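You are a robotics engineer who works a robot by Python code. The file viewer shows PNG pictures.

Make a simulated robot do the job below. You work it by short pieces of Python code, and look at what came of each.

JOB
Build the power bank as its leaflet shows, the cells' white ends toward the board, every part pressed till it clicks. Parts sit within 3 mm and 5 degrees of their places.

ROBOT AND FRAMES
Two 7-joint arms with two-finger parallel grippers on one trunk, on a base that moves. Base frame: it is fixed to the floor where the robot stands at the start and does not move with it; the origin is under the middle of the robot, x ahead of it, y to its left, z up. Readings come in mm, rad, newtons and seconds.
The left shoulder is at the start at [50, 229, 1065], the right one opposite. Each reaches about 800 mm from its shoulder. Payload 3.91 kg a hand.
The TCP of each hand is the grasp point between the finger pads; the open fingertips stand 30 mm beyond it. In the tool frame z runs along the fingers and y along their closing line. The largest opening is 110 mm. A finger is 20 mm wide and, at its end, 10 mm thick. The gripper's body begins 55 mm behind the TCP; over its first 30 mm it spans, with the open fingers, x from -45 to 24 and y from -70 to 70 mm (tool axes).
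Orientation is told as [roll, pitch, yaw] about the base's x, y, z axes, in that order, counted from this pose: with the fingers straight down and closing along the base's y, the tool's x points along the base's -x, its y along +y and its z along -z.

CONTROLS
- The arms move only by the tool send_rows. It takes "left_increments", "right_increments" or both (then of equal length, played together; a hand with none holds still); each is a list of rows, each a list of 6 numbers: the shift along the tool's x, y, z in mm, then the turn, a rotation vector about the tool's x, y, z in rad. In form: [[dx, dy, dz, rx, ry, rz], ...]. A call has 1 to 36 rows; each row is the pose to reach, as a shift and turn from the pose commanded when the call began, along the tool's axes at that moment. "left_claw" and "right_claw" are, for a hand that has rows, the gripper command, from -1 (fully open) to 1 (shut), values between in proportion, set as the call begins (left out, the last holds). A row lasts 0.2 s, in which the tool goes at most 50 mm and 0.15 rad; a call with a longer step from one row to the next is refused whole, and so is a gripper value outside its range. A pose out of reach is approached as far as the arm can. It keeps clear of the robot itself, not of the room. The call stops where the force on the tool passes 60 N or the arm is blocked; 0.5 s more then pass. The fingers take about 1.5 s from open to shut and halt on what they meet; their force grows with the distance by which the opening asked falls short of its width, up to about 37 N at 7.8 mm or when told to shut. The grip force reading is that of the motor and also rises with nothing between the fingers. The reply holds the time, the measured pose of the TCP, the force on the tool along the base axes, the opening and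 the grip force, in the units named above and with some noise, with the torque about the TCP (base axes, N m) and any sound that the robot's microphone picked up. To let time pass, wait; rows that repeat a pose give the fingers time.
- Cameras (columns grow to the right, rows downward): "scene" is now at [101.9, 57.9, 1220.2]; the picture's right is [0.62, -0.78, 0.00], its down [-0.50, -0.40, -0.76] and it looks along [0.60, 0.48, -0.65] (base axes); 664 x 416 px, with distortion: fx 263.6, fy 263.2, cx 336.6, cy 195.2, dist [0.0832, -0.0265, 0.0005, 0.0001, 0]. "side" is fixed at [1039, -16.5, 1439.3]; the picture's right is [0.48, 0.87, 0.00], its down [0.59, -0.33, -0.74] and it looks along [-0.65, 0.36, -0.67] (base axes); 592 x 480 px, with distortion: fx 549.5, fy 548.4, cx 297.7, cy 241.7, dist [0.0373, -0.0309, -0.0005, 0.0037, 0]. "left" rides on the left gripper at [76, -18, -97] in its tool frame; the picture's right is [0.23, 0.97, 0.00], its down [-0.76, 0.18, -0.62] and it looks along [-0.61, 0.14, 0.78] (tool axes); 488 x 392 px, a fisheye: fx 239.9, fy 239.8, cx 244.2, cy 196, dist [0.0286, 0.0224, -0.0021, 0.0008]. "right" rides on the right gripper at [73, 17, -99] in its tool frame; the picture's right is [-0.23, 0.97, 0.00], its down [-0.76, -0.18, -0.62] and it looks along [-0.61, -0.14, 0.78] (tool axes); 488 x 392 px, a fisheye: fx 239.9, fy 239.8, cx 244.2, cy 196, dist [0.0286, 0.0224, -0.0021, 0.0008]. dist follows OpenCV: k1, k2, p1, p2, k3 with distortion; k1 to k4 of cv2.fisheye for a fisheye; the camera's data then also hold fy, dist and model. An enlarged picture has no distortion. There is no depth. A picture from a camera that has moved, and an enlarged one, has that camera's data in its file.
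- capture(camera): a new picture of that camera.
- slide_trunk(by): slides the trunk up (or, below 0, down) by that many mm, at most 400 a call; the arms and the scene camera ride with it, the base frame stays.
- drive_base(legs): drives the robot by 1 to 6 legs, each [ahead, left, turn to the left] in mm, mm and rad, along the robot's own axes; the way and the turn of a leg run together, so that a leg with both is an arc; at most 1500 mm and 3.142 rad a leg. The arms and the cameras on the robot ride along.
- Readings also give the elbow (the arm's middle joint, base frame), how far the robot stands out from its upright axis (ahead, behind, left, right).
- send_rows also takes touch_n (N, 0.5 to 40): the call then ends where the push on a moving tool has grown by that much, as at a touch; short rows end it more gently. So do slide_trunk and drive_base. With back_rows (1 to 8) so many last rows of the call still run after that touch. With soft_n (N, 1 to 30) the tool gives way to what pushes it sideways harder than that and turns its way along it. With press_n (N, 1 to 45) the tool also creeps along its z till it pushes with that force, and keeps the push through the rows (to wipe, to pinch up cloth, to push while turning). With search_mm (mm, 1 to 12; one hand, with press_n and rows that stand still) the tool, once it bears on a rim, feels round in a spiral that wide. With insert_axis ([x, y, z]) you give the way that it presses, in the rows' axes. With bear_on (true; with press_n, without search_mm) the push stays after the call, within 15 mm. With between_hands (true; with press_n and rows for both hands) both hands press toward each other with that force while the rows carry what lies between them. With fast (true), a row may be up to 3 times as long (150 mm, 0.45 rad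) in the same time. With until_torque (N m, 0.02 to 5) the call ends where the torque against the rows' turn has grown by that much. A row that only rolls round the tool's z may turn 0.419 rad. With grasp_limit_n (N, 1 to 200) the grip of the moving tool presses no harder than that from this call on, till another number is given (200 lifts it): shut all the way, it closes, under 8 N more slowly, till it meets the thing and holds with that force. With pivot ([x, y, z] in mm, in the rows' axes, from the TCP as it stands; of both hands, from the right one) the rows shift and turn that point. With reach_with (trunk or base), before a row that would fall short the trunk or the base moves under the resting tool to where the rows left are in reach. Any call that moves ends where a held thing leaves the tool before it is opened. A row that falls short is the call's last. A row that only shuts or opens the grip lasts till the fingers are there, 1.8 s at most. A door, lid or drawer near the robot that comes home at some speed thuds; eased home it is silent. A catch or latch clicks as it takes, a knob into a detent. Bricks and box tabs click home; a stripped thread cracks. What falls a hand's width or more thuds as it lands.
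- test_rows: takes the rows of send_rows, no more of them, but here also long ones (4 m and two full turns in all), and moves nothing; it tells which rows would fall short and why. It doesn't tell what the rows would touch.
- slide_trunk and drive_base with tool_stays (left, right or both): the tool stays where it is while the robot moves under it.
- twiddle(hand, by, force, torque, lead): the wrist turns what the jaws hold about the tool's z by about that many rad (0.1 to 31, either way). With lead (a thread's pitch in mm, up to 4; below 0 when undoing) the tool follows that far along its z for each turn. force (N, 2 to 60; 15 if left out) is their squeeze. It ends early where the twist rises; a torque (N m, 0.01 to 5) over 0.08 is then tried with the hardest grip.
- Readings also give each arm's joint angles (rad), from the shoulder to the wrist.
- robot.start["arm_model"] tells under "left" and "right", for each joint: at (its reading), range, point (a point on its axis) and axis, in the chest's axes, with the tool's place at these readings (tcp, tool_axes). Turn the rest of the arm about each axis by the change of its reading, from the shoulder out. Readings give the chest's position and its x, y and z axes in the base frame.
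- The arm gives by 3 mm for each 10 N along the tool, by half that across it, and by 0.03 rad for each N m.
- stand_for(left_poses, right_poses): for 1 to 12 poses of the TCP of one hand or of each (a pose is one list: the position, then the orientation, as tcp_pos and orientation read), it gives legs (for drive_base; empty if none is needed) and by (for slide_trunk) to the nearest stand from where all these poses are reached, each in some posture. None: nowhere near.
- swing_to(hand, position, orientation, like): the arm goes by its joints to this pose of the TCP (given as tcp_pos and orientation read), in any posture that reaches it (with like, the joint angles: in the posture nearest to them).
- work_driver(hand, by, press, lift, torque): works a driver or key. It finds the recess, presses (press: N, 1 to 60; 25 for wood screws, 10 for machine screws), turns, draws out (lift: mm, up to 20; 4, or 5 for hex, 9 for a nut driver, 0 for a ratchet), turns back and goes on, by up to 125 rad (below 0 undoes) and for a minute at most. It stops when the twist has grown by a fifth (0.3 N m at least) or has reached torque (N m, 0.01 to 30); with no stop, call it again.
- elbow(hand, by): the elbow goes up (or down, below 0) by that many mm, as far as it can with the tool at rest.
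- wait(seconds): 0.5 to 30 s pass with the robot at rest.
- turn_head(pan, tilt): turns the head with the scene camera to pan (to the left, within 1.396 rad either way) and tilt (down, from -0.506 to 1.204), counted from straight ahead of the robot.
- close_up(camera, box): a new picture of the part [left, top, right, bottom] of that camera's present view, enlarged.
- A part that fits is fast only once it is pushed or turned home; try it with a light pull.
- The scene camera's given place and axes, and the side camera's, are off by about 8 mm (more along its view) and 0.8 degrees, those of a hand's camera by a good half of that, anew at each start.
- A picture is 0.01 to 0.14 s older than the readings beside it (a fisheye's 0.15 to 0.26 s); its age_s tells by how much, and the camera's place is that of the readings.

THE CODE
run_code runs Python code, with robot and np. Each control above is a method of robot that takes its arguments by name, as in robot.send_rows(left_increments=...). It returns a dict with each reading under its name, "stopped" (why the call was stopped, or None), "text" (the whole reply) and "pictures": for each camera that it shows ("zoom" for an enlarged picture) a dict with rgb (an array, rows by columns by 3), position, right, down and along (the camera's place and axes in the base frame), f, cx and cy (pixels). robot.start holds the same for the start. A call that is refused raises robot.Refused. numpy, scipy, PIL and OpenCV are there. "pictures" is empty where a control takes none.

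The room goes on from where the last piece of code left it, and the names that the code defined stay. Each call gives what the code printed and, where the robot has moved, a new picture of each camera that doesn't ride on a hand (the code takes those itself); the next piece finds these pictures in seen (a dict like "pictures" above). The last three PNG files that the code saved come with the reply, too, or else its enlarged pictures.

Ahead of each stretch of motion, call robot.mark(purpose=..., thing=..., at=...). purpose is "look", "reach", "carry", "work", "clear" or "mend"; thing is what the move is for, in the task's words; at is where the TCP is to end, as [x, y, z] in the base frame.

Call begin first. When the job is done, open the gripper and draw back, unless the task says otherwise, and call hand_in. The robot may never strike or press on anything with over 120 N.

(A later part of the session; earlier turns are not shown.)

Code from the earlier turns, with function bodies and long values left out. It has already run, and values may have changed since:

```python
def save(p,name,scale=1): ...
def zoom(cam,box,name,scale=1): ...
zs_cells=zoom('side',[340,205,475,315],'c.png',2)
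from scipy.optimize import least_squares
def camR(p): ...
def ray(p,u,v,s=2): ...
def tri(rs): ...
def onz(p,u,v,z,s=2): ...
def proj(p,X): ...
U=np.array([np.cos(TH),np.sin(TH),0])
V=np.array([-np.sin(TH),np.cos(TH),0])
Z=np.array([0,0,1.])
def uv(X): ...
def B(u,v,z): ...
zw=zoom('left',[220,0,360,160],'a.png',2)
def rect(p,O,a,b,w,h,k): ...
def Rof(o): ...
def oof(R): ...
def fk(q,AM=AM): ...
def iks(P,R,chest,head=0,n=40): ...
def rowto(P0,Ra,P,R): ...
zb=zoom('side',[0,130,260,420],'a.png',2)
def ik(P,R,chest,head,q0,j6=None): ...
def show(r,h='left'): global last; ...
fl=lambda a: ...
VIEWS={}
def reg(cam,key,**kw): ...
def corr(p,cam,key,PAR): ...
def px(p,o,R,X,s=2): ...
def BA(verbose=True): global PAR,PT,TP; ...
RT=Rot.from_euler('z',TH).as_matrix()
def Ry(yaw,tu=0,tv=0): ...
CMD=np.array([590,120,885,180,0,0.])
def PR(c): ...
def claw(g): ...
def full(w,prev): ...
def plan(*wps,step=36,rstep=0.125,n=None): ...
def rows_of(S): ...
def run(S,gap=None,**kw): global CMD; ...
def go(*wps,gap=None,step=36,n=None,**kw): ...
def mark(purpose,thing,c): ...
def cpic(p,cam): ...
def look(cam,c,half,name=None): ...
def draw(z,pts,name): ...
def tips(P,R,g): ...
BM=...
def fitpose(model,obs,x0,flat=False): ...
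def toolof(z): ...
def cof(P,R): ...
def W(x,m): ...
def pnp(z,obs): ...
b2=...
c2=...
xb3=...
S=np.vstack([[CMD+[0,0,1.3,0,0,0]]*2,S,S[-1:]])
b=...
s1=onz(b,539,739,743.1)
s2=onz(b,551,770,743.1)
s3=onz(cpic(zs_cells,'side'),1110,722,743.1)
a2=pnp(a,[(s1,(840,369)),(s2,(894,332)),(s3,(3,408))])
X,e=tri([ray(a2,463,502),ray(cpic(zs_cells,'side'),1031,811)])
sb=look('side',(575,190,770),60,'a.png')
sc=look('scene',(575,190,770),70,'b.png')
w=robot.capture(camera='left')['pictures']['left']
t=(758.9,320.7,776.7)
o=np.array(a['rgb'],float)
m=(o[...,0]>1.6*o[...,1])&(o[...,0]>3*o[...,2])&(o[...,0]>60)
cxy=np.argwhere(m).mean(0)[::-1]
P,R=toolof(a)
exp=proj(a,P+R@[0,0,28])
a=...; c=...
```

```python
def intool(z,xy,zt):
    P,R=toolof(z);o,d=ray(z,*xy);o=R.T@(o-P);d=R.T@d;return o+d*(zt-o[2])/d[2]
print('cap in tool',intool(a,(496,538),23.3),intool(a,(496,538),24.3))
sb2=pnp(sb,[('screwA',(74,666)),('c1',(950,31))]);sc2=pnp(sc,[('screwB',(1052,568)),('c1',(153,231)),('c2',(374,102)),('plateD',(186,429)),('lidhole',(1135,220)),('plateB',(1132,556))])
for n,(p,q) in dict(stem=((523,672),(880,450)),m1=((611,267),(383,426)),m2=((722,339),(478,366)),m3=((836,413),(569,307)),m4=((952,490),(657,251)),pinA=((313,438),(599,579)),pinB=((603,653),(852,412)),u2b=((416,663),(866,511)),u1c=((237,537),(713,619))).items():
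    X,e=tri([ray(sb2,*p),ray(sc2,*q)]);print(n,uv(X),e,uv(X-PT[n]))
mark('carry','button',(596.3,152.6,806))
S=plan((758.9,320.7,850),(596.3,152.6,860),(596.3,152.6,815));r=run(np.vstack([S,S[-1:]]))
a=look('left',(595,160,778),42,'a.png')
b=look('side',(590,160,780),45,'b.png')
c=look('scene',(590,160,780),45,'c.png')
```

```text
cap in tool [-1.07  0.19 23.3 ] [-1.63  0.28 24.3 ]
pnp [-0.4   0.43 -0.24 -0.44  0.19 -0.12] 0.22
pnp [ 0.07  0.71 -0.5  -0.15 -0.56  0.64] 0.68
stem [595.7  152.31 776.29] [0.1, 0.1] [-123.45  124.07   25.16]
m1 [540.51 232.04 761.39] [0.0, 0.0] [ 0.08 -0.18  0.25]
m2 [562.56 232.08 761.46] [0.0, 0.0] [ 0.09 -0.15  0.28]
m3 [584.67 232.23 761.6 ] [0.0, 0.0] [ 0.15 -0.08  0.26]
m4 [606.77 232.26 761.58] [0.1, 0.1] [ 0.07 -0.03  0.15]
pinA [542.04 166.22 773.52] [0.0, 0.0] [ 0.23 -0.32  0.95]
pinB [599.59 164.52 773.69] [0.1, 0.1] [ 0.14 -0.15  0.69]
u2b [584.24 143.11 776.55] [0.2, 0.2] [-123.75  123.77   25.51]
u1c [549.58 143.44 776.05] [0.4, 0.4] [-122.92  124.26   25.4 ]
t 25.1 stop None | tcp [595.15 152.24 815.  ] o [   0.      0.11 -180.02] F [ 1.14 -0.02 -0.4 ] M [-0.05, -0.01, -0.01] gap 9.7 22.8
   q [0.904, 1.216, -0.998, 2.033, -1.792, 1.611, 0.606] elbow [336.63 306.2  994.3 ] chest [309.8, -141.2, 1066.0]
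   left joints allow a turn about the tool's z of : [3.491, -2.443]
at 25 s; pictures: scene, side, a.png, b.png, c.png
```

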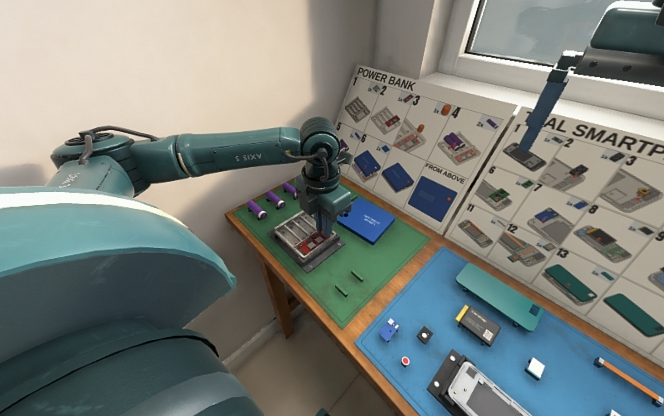

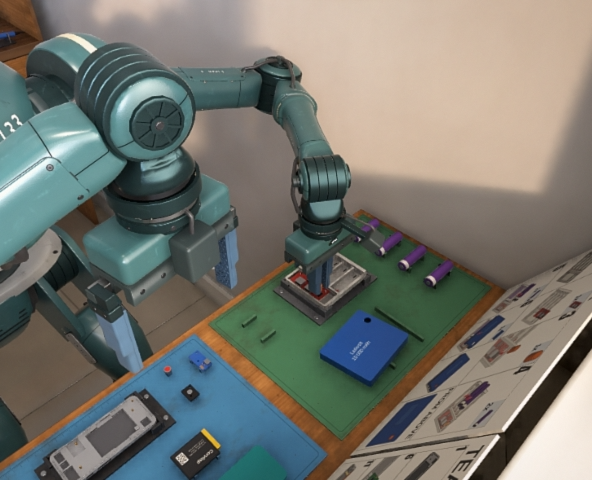

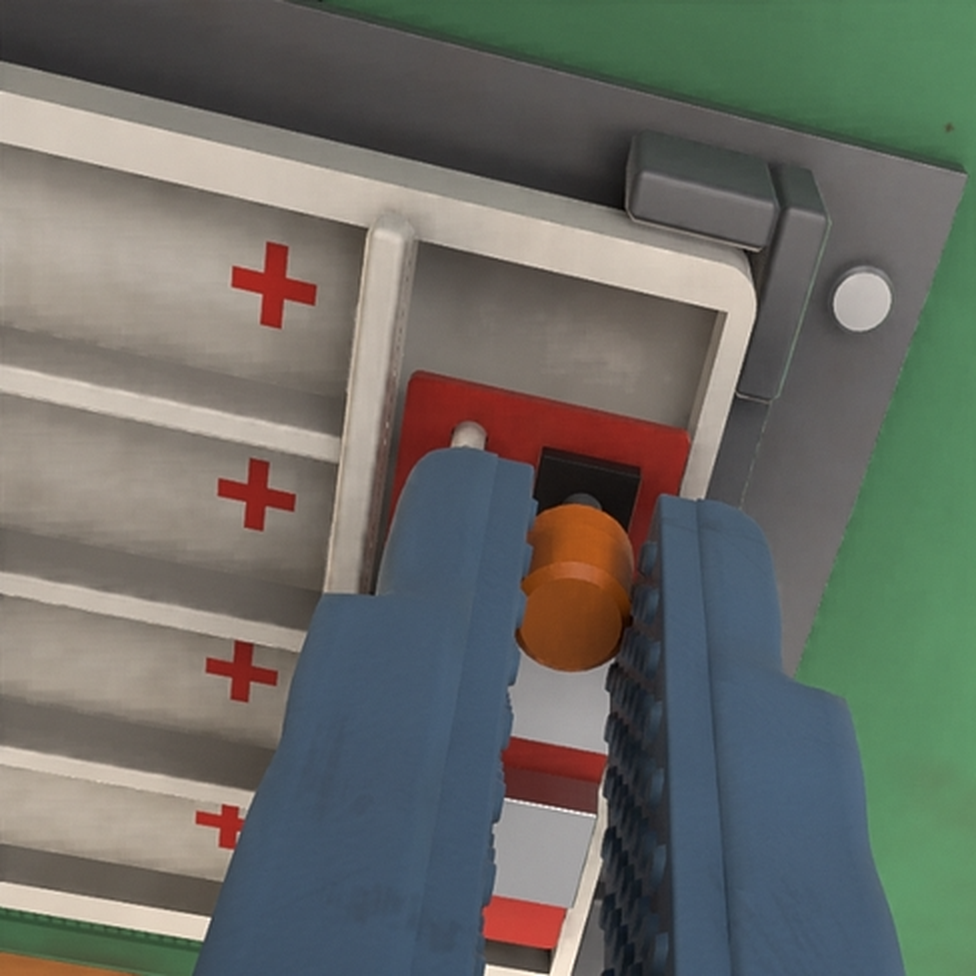

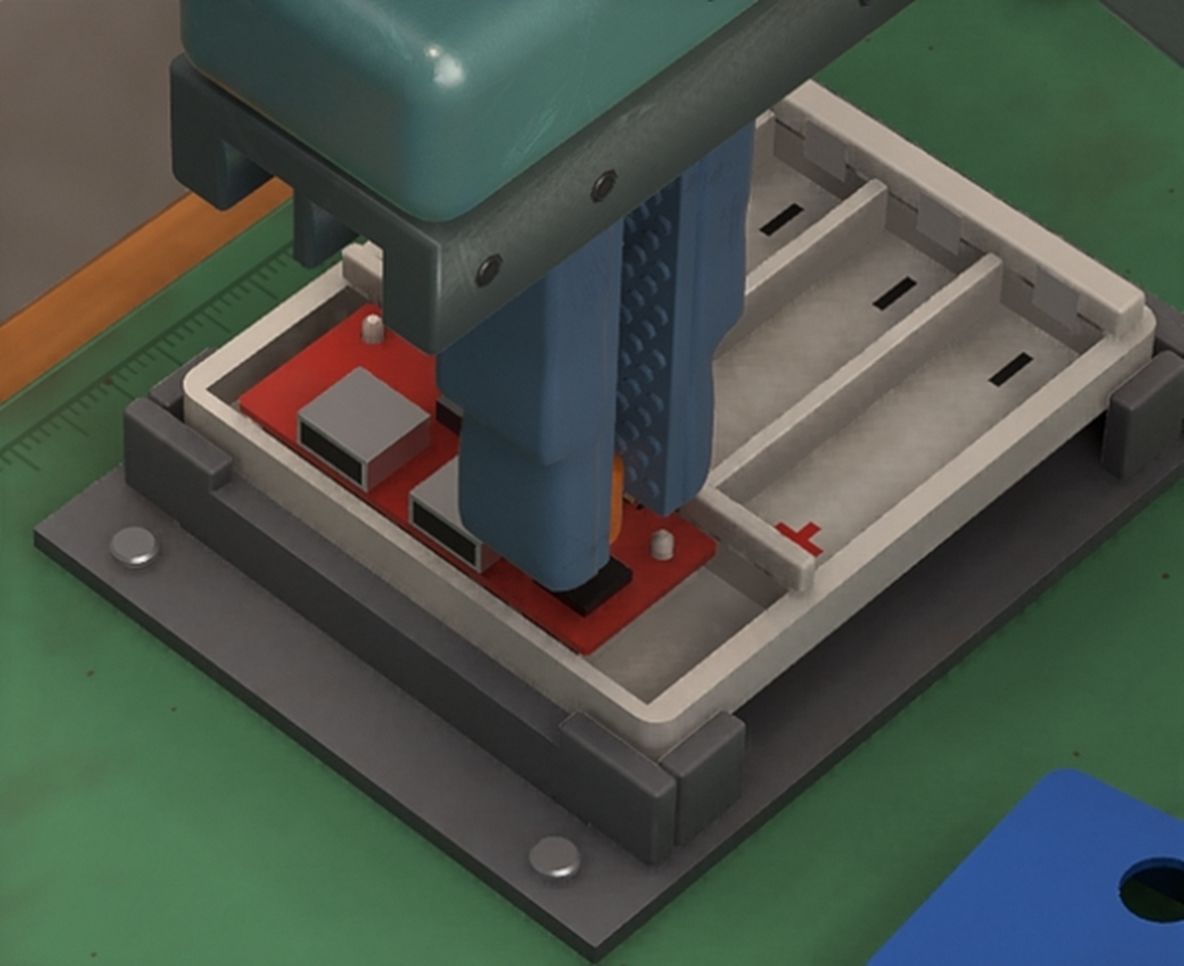

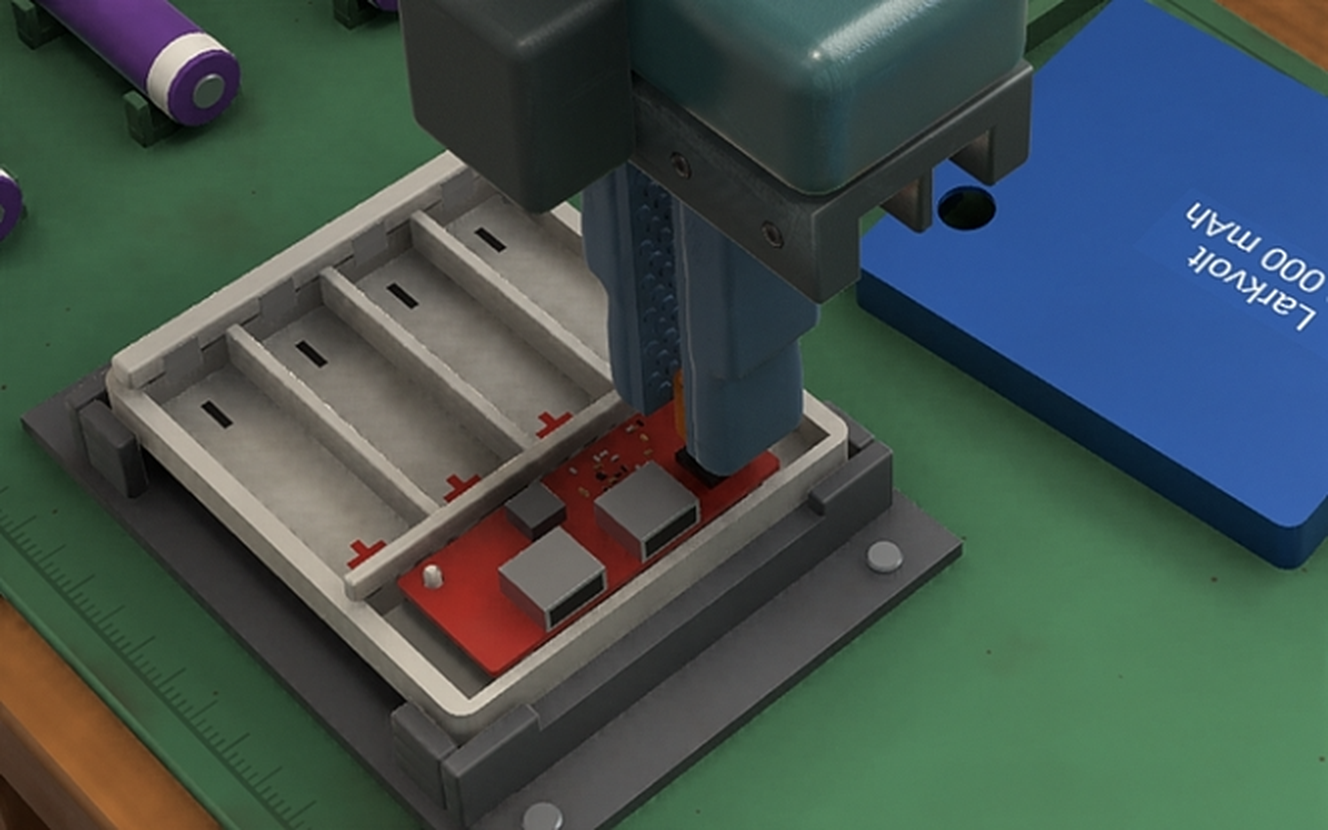

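```python
a2=pnp(a,[('screwB',(861,302)),('plateB',(967,173)),('p4',(274,285)),('p3',(256,495)),('p2',(241,671)),('inB',(726,313))]);print(cof(*toolof(a2)),CMD)
b2=pnp(b,[('m2',(781,219)),('m3',(895,293)),('m4',(1011,370)),('screwA',(135,546)),('screwB',(555,857))])
c2=pnp(c,[('m1',(217,414)),('m2',(311,354)),('m3',(402,296)),('m4',(490,240)),('screwB',(884,556)),('c2',(208,91)),('plateD',(20,418))])
def rim(C,r,n=90): 
    t=np.linspace(0,2*np.pi,n);return C+r*(np.outer(np.cos(t),U)+np.outer(np.sin(t),V))
def ipx(z,X): return (proj(z,X)+.5)*2-.5
def f(x):
    C=B(*x[:3]);res=[]
    for z,xy in ((b2,(622.5,500)),(c2,(674.5,400))):
        o,d=ray(z,*xy);n=np.cross(d,Z);n/=np.linalg.norm(n);res.append((abs((C-o)@n)-5.5)*5)
    res+=list((ipx(a2,C)-[571,621])*0.5)
    res.append(ipx(a2,rim(C-11.7*Z,5.5))[:,1].min()-504)
    res.append(ipx(a2,rim(C-1*Z,5.5))[:,1].min()-563);res.append(ipx(a2,rim(C-1*Z,5.5))[:,1].max()-671)
    return res
s_=least_squares(f,[595,152,792]);print(s_.x,s_.fun)
print('switch corners',uv(onz(a2,542,457,771.6)),uv(onz(a2,639,475,771.6)))
print('stem foot',ipx(a2,rim(B(595.75,152.45,771.6),2))[:,1].min(),ipx(a2,B(595.75,152.45,771.6)))
```

```text
pnp [ 0.33 -0.27  0.88  0.69 -1.56  3.23] 0.74
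[595.14 152.66 814.99 180.23   0.09  -0.01] [596.3 152.6 815.  180.    0.    0. ]
pnp [-0.23  0.22  0.11 -0.72  0.26 -0.58] 0.3
pnp [-0.29  0.45 -0.21 -0.41 -0.74  0.16] 0.37
[594.81 152.73 792.8 ] [-0.36  0.13  0.06  0.82  2.57 -2.55 -0.13]
switch corners [600.08 157.4  771.6 ] [600.43 147.88 771.6 ]
stem foot 489.60193664377994 [582.81 508.65]
at 25 s; pictures: none, as the robot has not moved
```

```python
mark('work','button',(597.05,152.45,805))
S=np.array([[597.05,152.45,z,180,0,0] for z in (813,811,809.5,808.2,807,806,805.2,804.5)])
r=run(S,touch_n=8)
a=look('left',(595,160,778),42,'a.png')
b=look('side',(590,160,780),45,'b.png')
c=look('scene',(590,160,780),45,'c.png')
```

```text
t 26.9 stop None | tcp [596.48 152.16 804.7 ] o [   0.      0.   -180.02] F [-2.49  0.74  5.4 ] M [-0.01, 0.07, -0.02] gap 9.7 23.2
   q [0.89, 1.21, -1.007, 2.021, -1.81, 1.593, 0.602] elbow [336.81 305.42 997.5 ] chest [309.7, -141.4, 1066.0]
   left joints allow a turn about the tool's z of : [3.491, -2.443]
   heard : snap
at 27 s; pictures: scene, side, a.png, b.png, c.png
```

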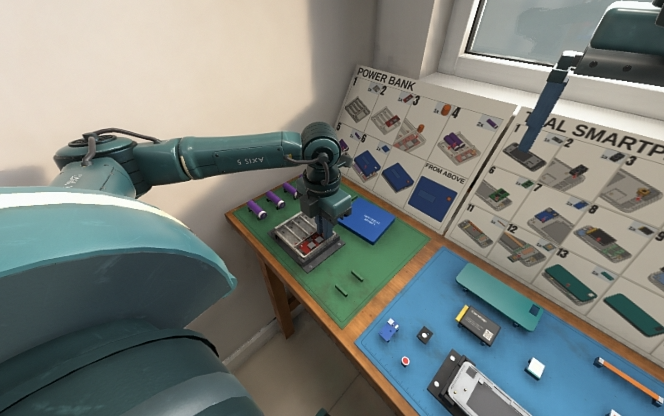

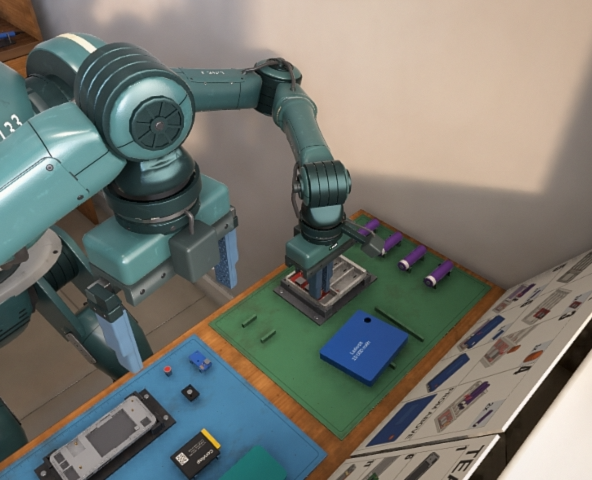

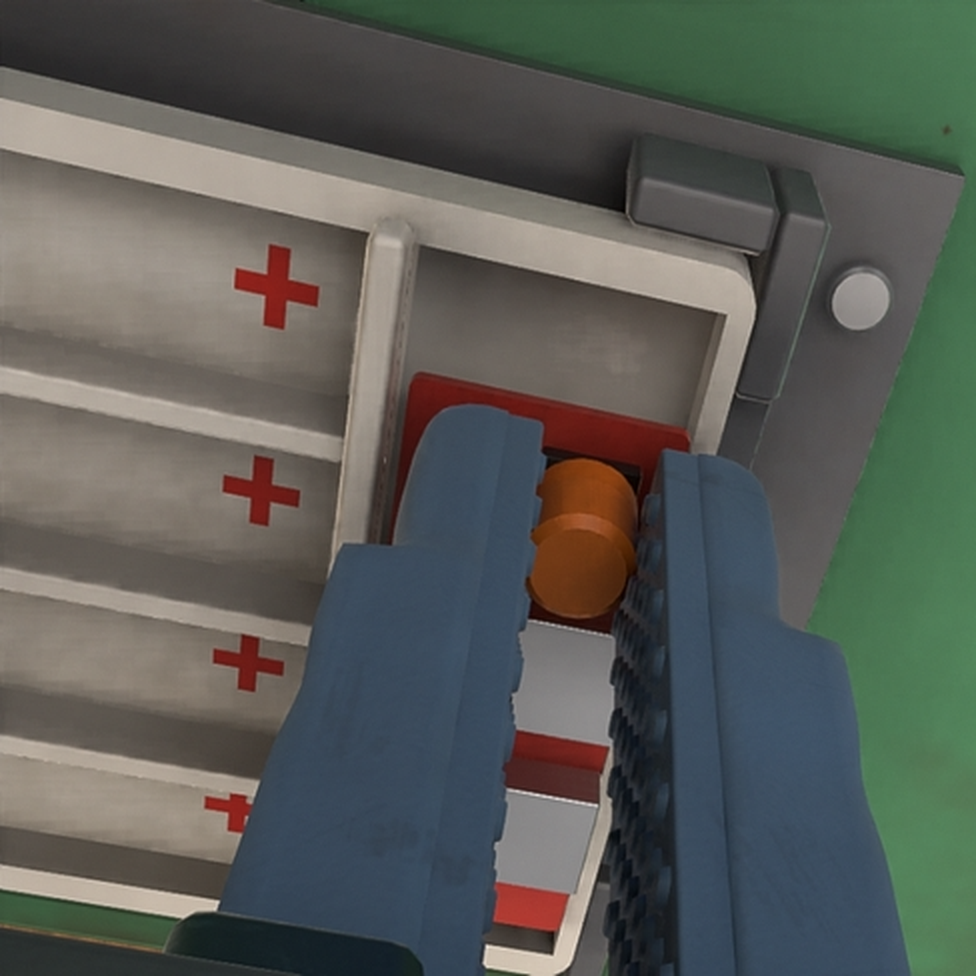

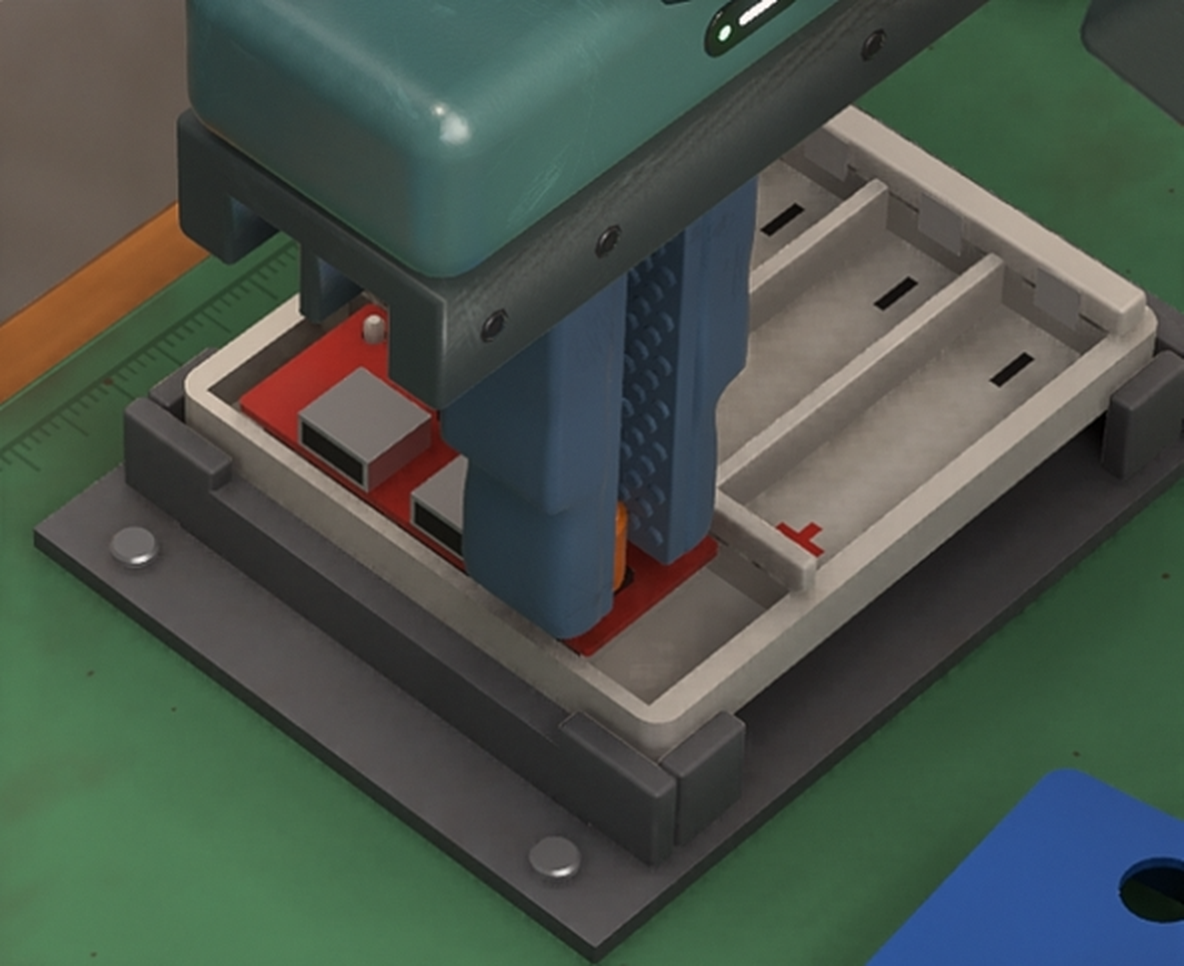

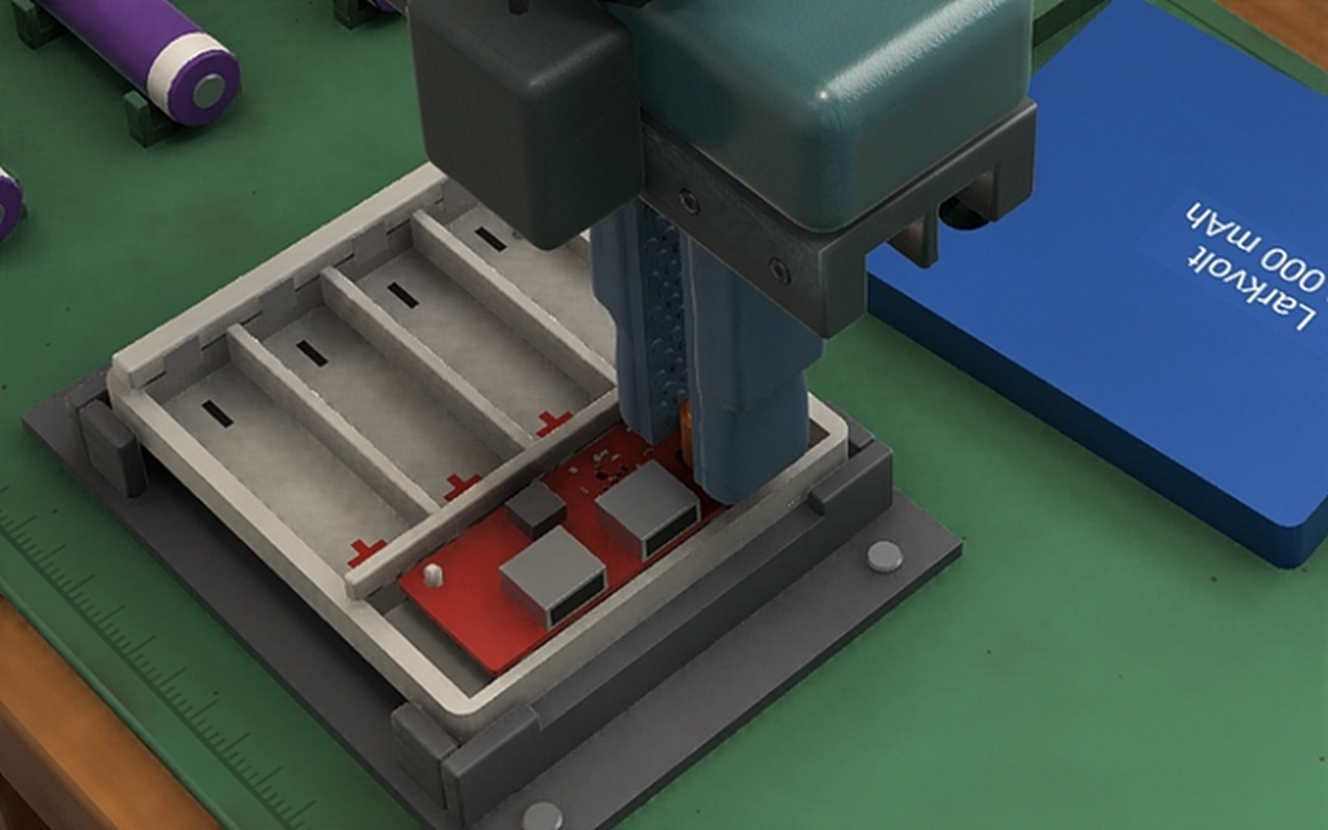

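```python
a2=pnp(a,[('screwB',(860,301)),('plateB',(964,176)),('p4',(277,287)),('p3',(261,491)),('p2',(248,663)),('inB',(727,316))]);P,R=toolof(a2);print(cof(P,R),CMD)
def toolpt(z,xy,ax,val):
    o,d=ray(z,*xy);o=R.T@(o-P);d=R.T@d;return o+d*(val-o[ax])/d[ax]
print('rail corner',toolpt(b,(442,411),0,24),toolpt(c,(826,340),0,-24),toolpt(c,(1035,187),0,24),toolpt(b,(179,226),0,-24))
print(R.T@(tri([ray(b,442,411),ray(c,1035,187)])[0]-P),R.T@(tri([ray(b,179,226),ray(c,826,340)])[0]-P))
def V_(n):
    p,cam,key=VIEWS[n];o,Rr=corr(p,cam,key,PAR);q=dict(p);q.update(position=o,right=Rr[:,0],down=Rr[:,1],along=Rr[:,2],cam=cam);return q
Lc=V_('L1_cells');Sc=V_('zs_cells');Cc=V_('C2_cells')
print('table corner',uv(tri([ray(Lc,929,117),ray(Sc,189,36),ray(Cc,144,560)])[0]))
def ring(u,v,z,r=9,n=40): return [B(u+r*np.cos(t),v,z+r*np.sin(t)) for t in np.linspace(0,2*np.pi,n)]
pts=[]
for k in ('c1','c2','c3','c4'):
    u_,v_,z_=uv(PT[k]);pts+=ring(u_,v_+.6,z_,9.1)+ring(u_,v_+65.6,z_,9.1)
draw(Lc,pts,'a.png');draw(Sc,pts,'b.png')
L1s=V_('L1_shell');L2s=V_('L2_shell');Ss=V_('zs_shell');Cs=V_('C2_shell')
for n,ob in dict(endwall_in_far=[(L2s,170,262),(Ss,972,366),(L1s,623,849)],endwall_in_near=[(Ss,592,124),(L1s,765,490),(Cs,257,365)],mid_far=[(L2s,627,384),(Ss,712,578),(L1s,317,753)],mid_near=[(L2s,604,868),(Ss,332,313),(L1s,421,362),(Cs,425,523)],div3=[(L2s,212,430),(Ss,867,321),(Cs,477,241)]).items():
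    X,e=tri([ray(*o) for o in ob]);print(n,uv(X),e)
w=look('scene',(800,408,950),150,'c.png')
```

```text
pnp [ 1.27 -0.13  1.57  1.4  -2.51  4.74] 1.04
[596.03 152.61 806.63 180.28  -0.01  -0.13] [597.05 152.45 804.5  180.     0.     0.  ]
rail corner [ 24.    56.45 -56.73] [-24.    56.59 -56.39] [ 24.   54.4 -54.1] [-24.   54.  -53.6]
[ 23.04  55.33 -55.3 ] [-22.96  55.25 -54.9 ]
table corner [479.75 406.66 739.53]
endwall_in_far [617.54 242.79 772.65] [0.7, 0.5, 0.2]
endwall_in_near [529.46 241.65 773.35] [0.2, 0.3, 0.3]
mid_far [617.69 174.38 772.66] [0.1, 0.1, 0.1]
mid_near [529.58 174.06 773.4 ] [0.1, 0.2, 0.3, 0.3]
div3 [595.53 240.65 770.67] [0.4, 0.2, 0.2]
at 27 s; pictures: a.png, b.png, c.png
```

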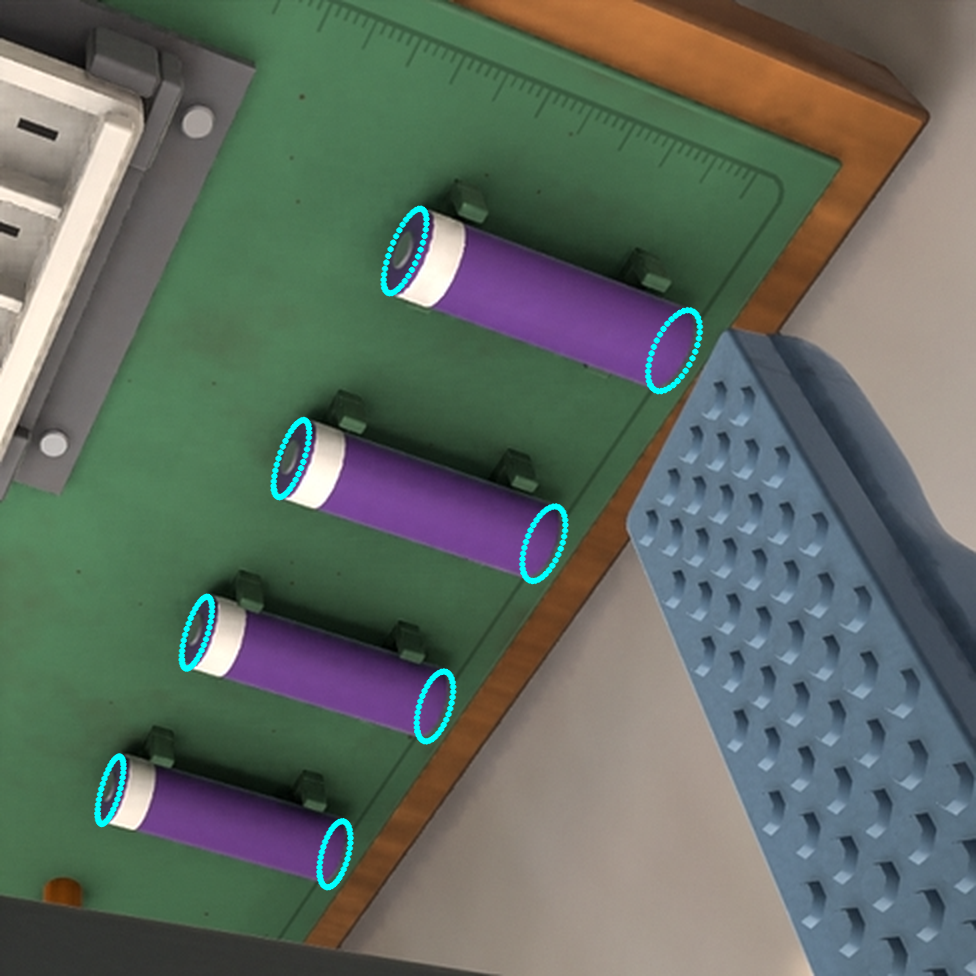

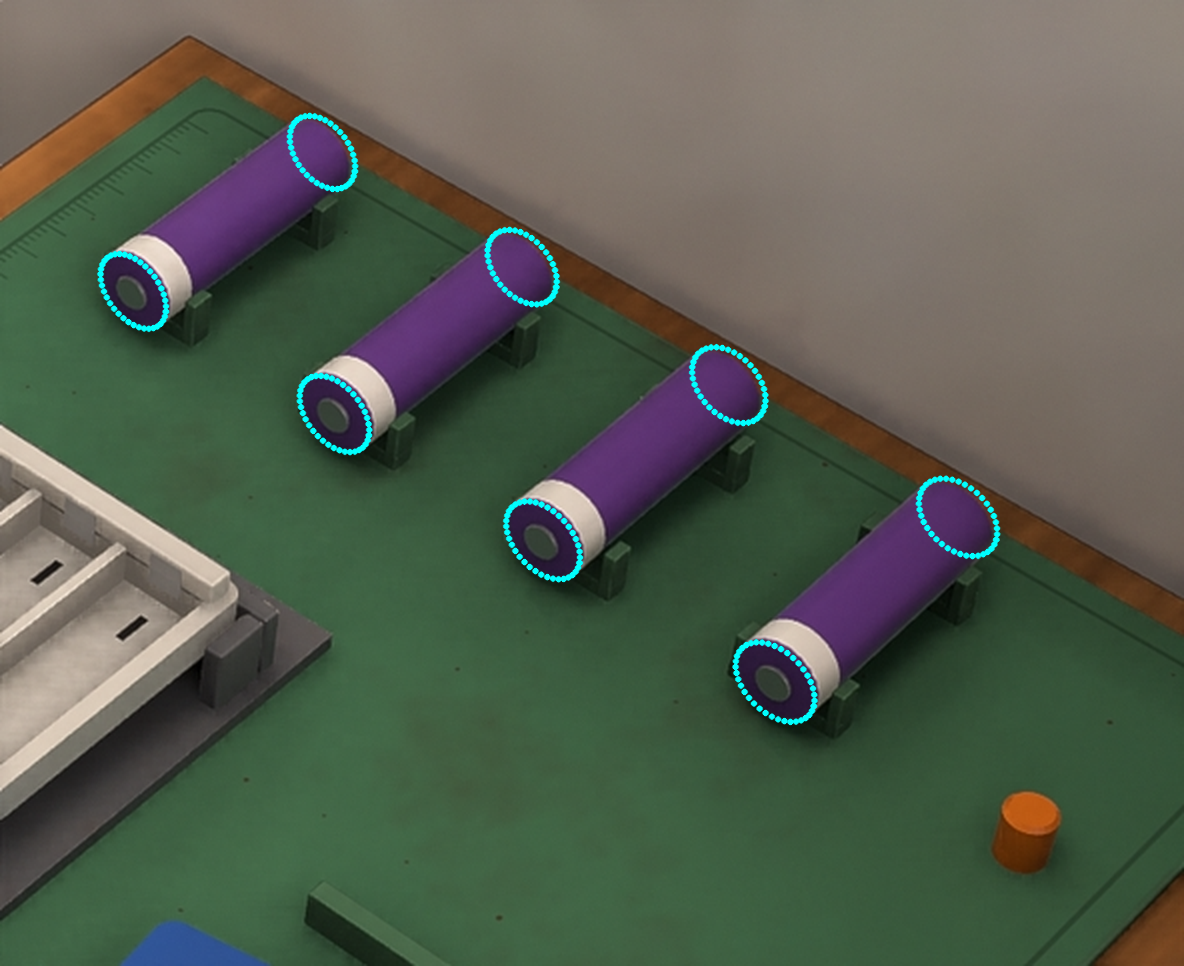

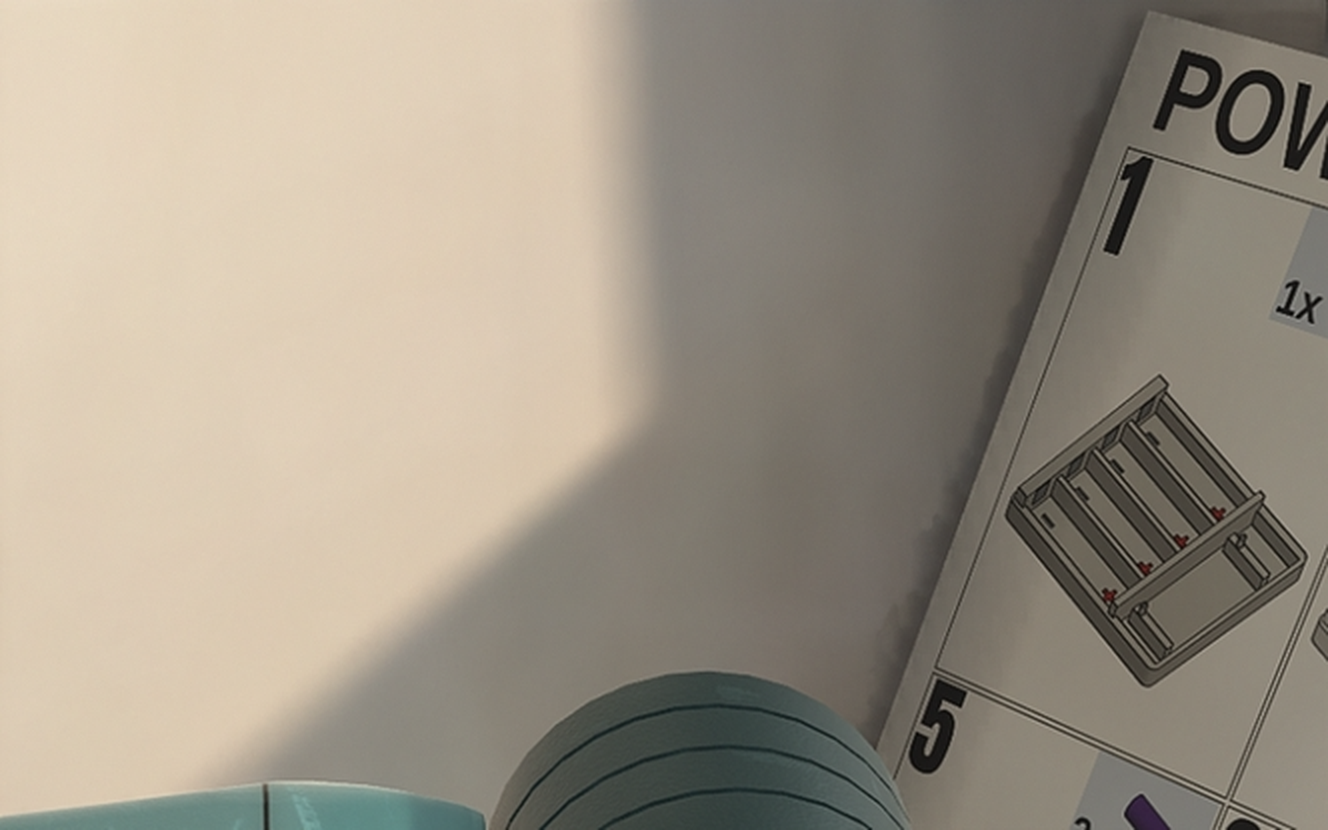

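```python
def line_vz(*obs):
    rs=[]
    for z,x,y in obs:
        o,d=ray(z,x,y);o=uv(o);d=uv(d);o[0]=0;d[0]=0;rs.append((o,d/np.linalg.norm(d)))
    return tri(rs)[0]
print('wall/skirting',line_vz((cpic(zw,'left'),351,400),(cpic(zb,'side'),680,470)))
S=plan((597.05,152.45,855),(540.3,343.5,850),(540.3,343.5,806));S=np.vstack([[CMD+[0,0,1.2,0,0,0]],S,S[-1:]])
t=robot.test_rows(left_increments=rows_of(S))['text'];print(t)
if 'every' in t:
    mark('reach','first cell',(539.4,345,791));r=run(S,gap=76)
    a=look('left',(539.4,345,765),55,'a.png')
    b=look('side',(555,330,770),55,'b.png')
    c=look('scene',(560,300,775),80,'c.png')
```

```text
wall/skirting [  0.   410.04 106.1 ]
every row is in reach
t 29.3 stop None | tcp [541.53 343.75 805.1 ] o [   0.      0.   -180.08] F [-0.54 -0.05  0.2 ] M [-0.02, 0.01, 0.02] gap 76.3 0.1
   q [0.773, 1.581, -0.997, 1.705, -1.593, 1.347, -0.014] elbow [ 250.73  319.03 1061.5 ] chest [309.9, -141.2, 1066.0]
   left joints allow a turn about the tool's z of : [2.967, -2.967]
at 29 s; pictures: scene, side, a.png, b.png, c.png
```

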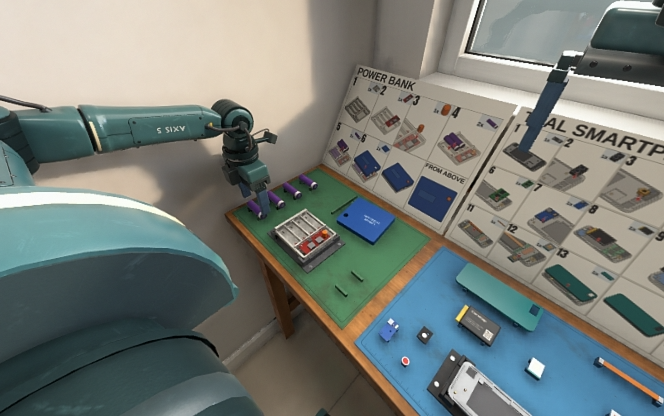

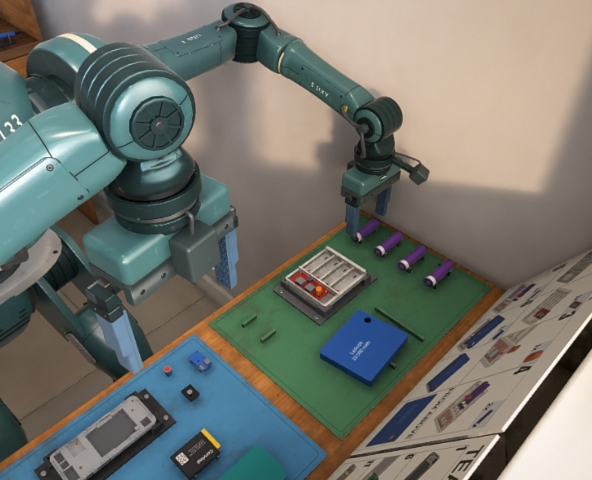

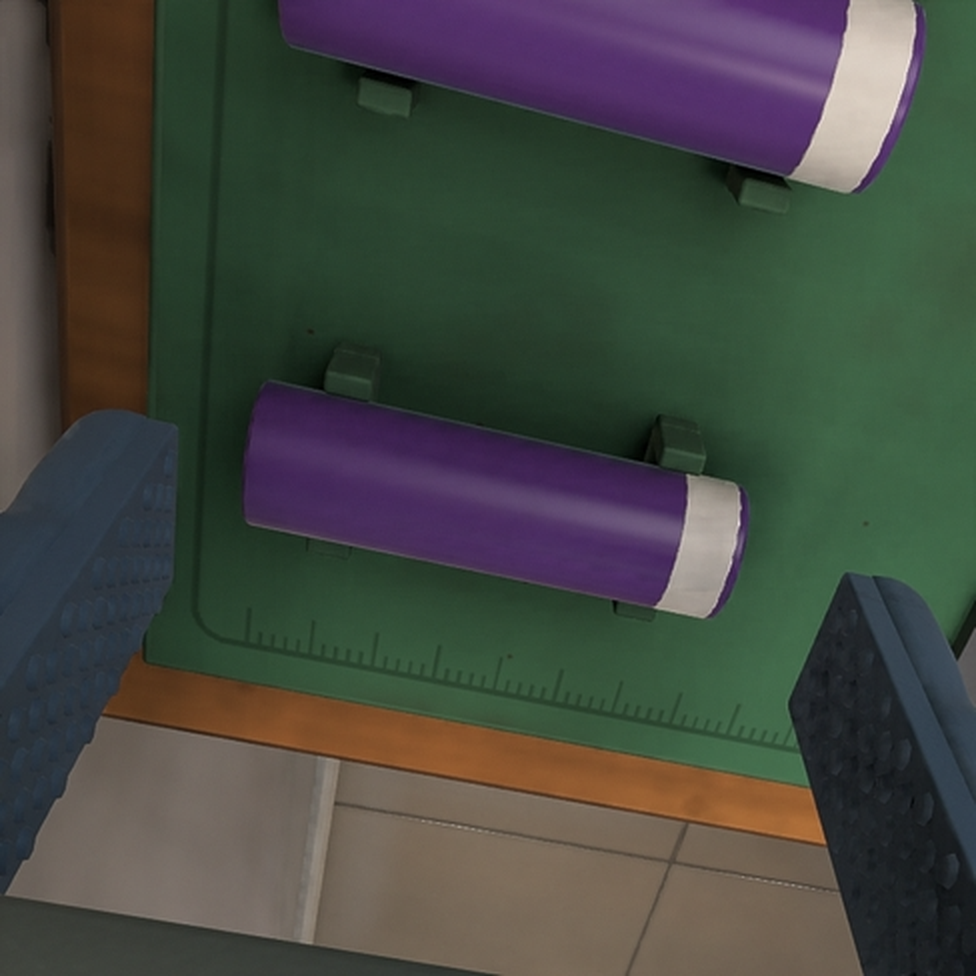

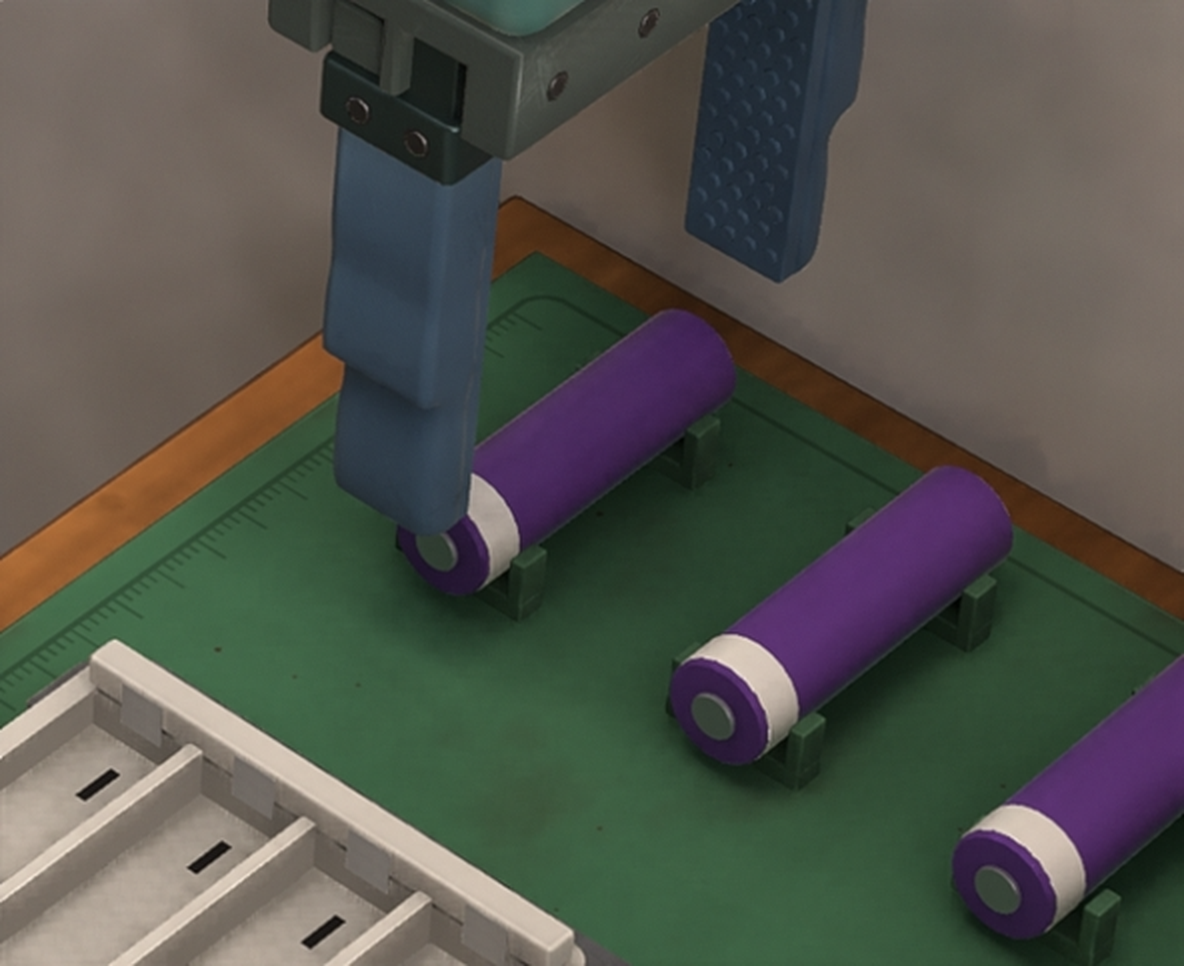

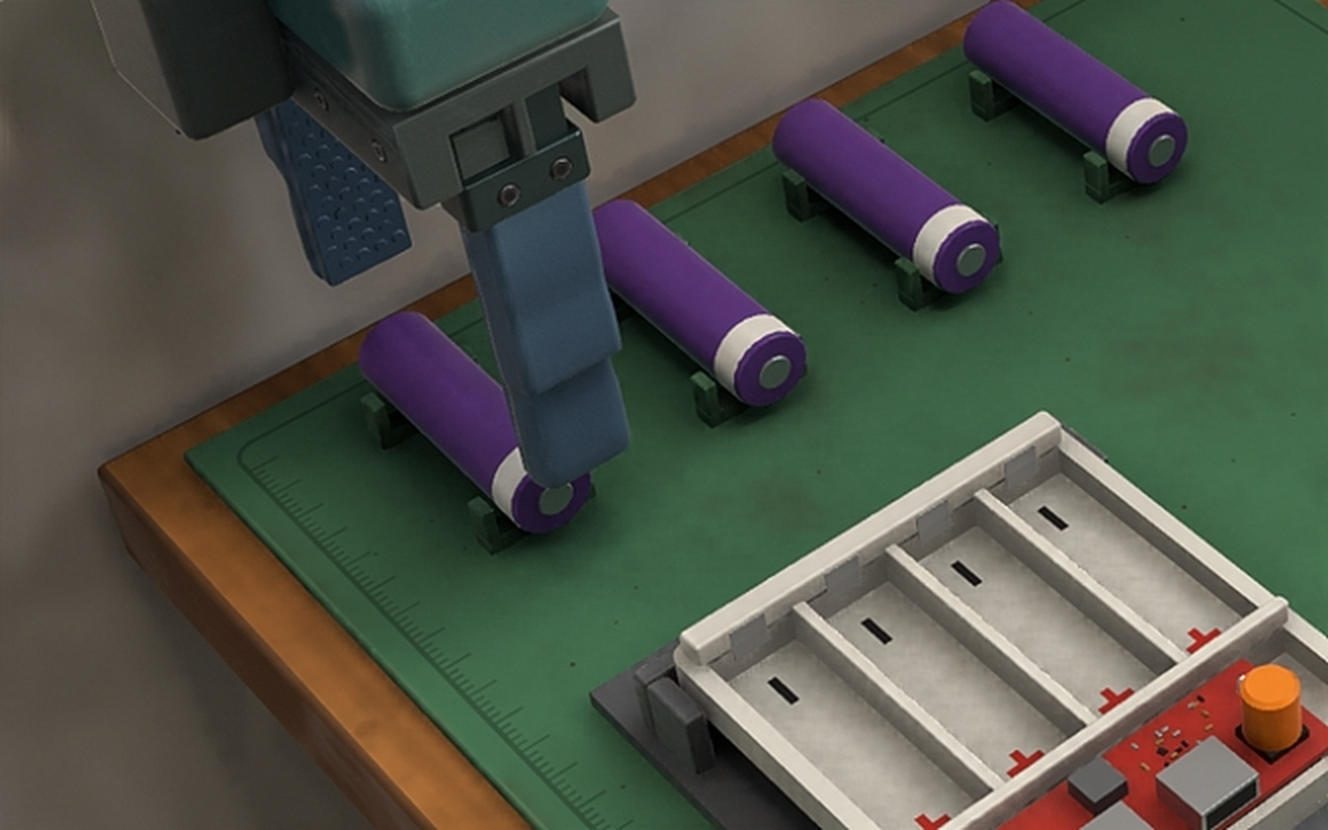

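```python
b2=pnp(b,[('m1',(98,785)),('m2',(209,857)),('m3',(324,931)),('c2',(713,716)),('c3',(997,890))])
c2=pnp(c,[('m1',(783,691)),('m2',(877,631)),('m3',(966,574)),('m4',(1053,518)),('c2',(775,373)),('c3',(971,260)),('c4',(1162,151)),('matD',(183,456))])
def tipfit(obs,g):
    P,R=PR(CMD)
    def f(e): return np.concatenate([ipx(z,P+RT@e+R@[sx*9.85,sy*(g/2+.6),30])-xy for z,sx,sy,xy in obs])
    s=least_squares(f,np.zeros(3));print('tool',CMD[:3]+s.x,'err',s.x,'rms',np.sqrt(np.mean(s.fun**2)).round(2));return s.x
err=tipfit([(b2,1,-1,(779,284)),(b2,-1,-1,(683,227)),(c2,-1,-1,(331,287)),(c2,1,-1,(413,245))],76.3)
a2=pnp(a,[(onz(b2,731,465,743),(311,331)),(onz(b2,358,685,743),(866,523)),('matD',(146,655))]);print(cof(*toolof(a2)))
u_,v_,z_=uv(PT['c1']);draw(a2,ring(u_,313.2,z_,8.8)+ring(u_,377,z_,8.8),'a.png')
```

```text
pnp [ 0.39 -0.69  0.8   0.19  0.03 -0.02] 0.56
pnp [-0.94 -0.42 -0.21  0.8  -0.36 -1.47] 0.42
tool [540.84 342.4  806.99] err [ 0.54 -1.1   0.99] rms 0.58
pnp [-0.33  0.06  2.14 -0.26  1.4   4.2 ] 1.35
[539.55 343.77 807.56 180.37   0.13   0.26]
at 29 s; pictures: a.png
```

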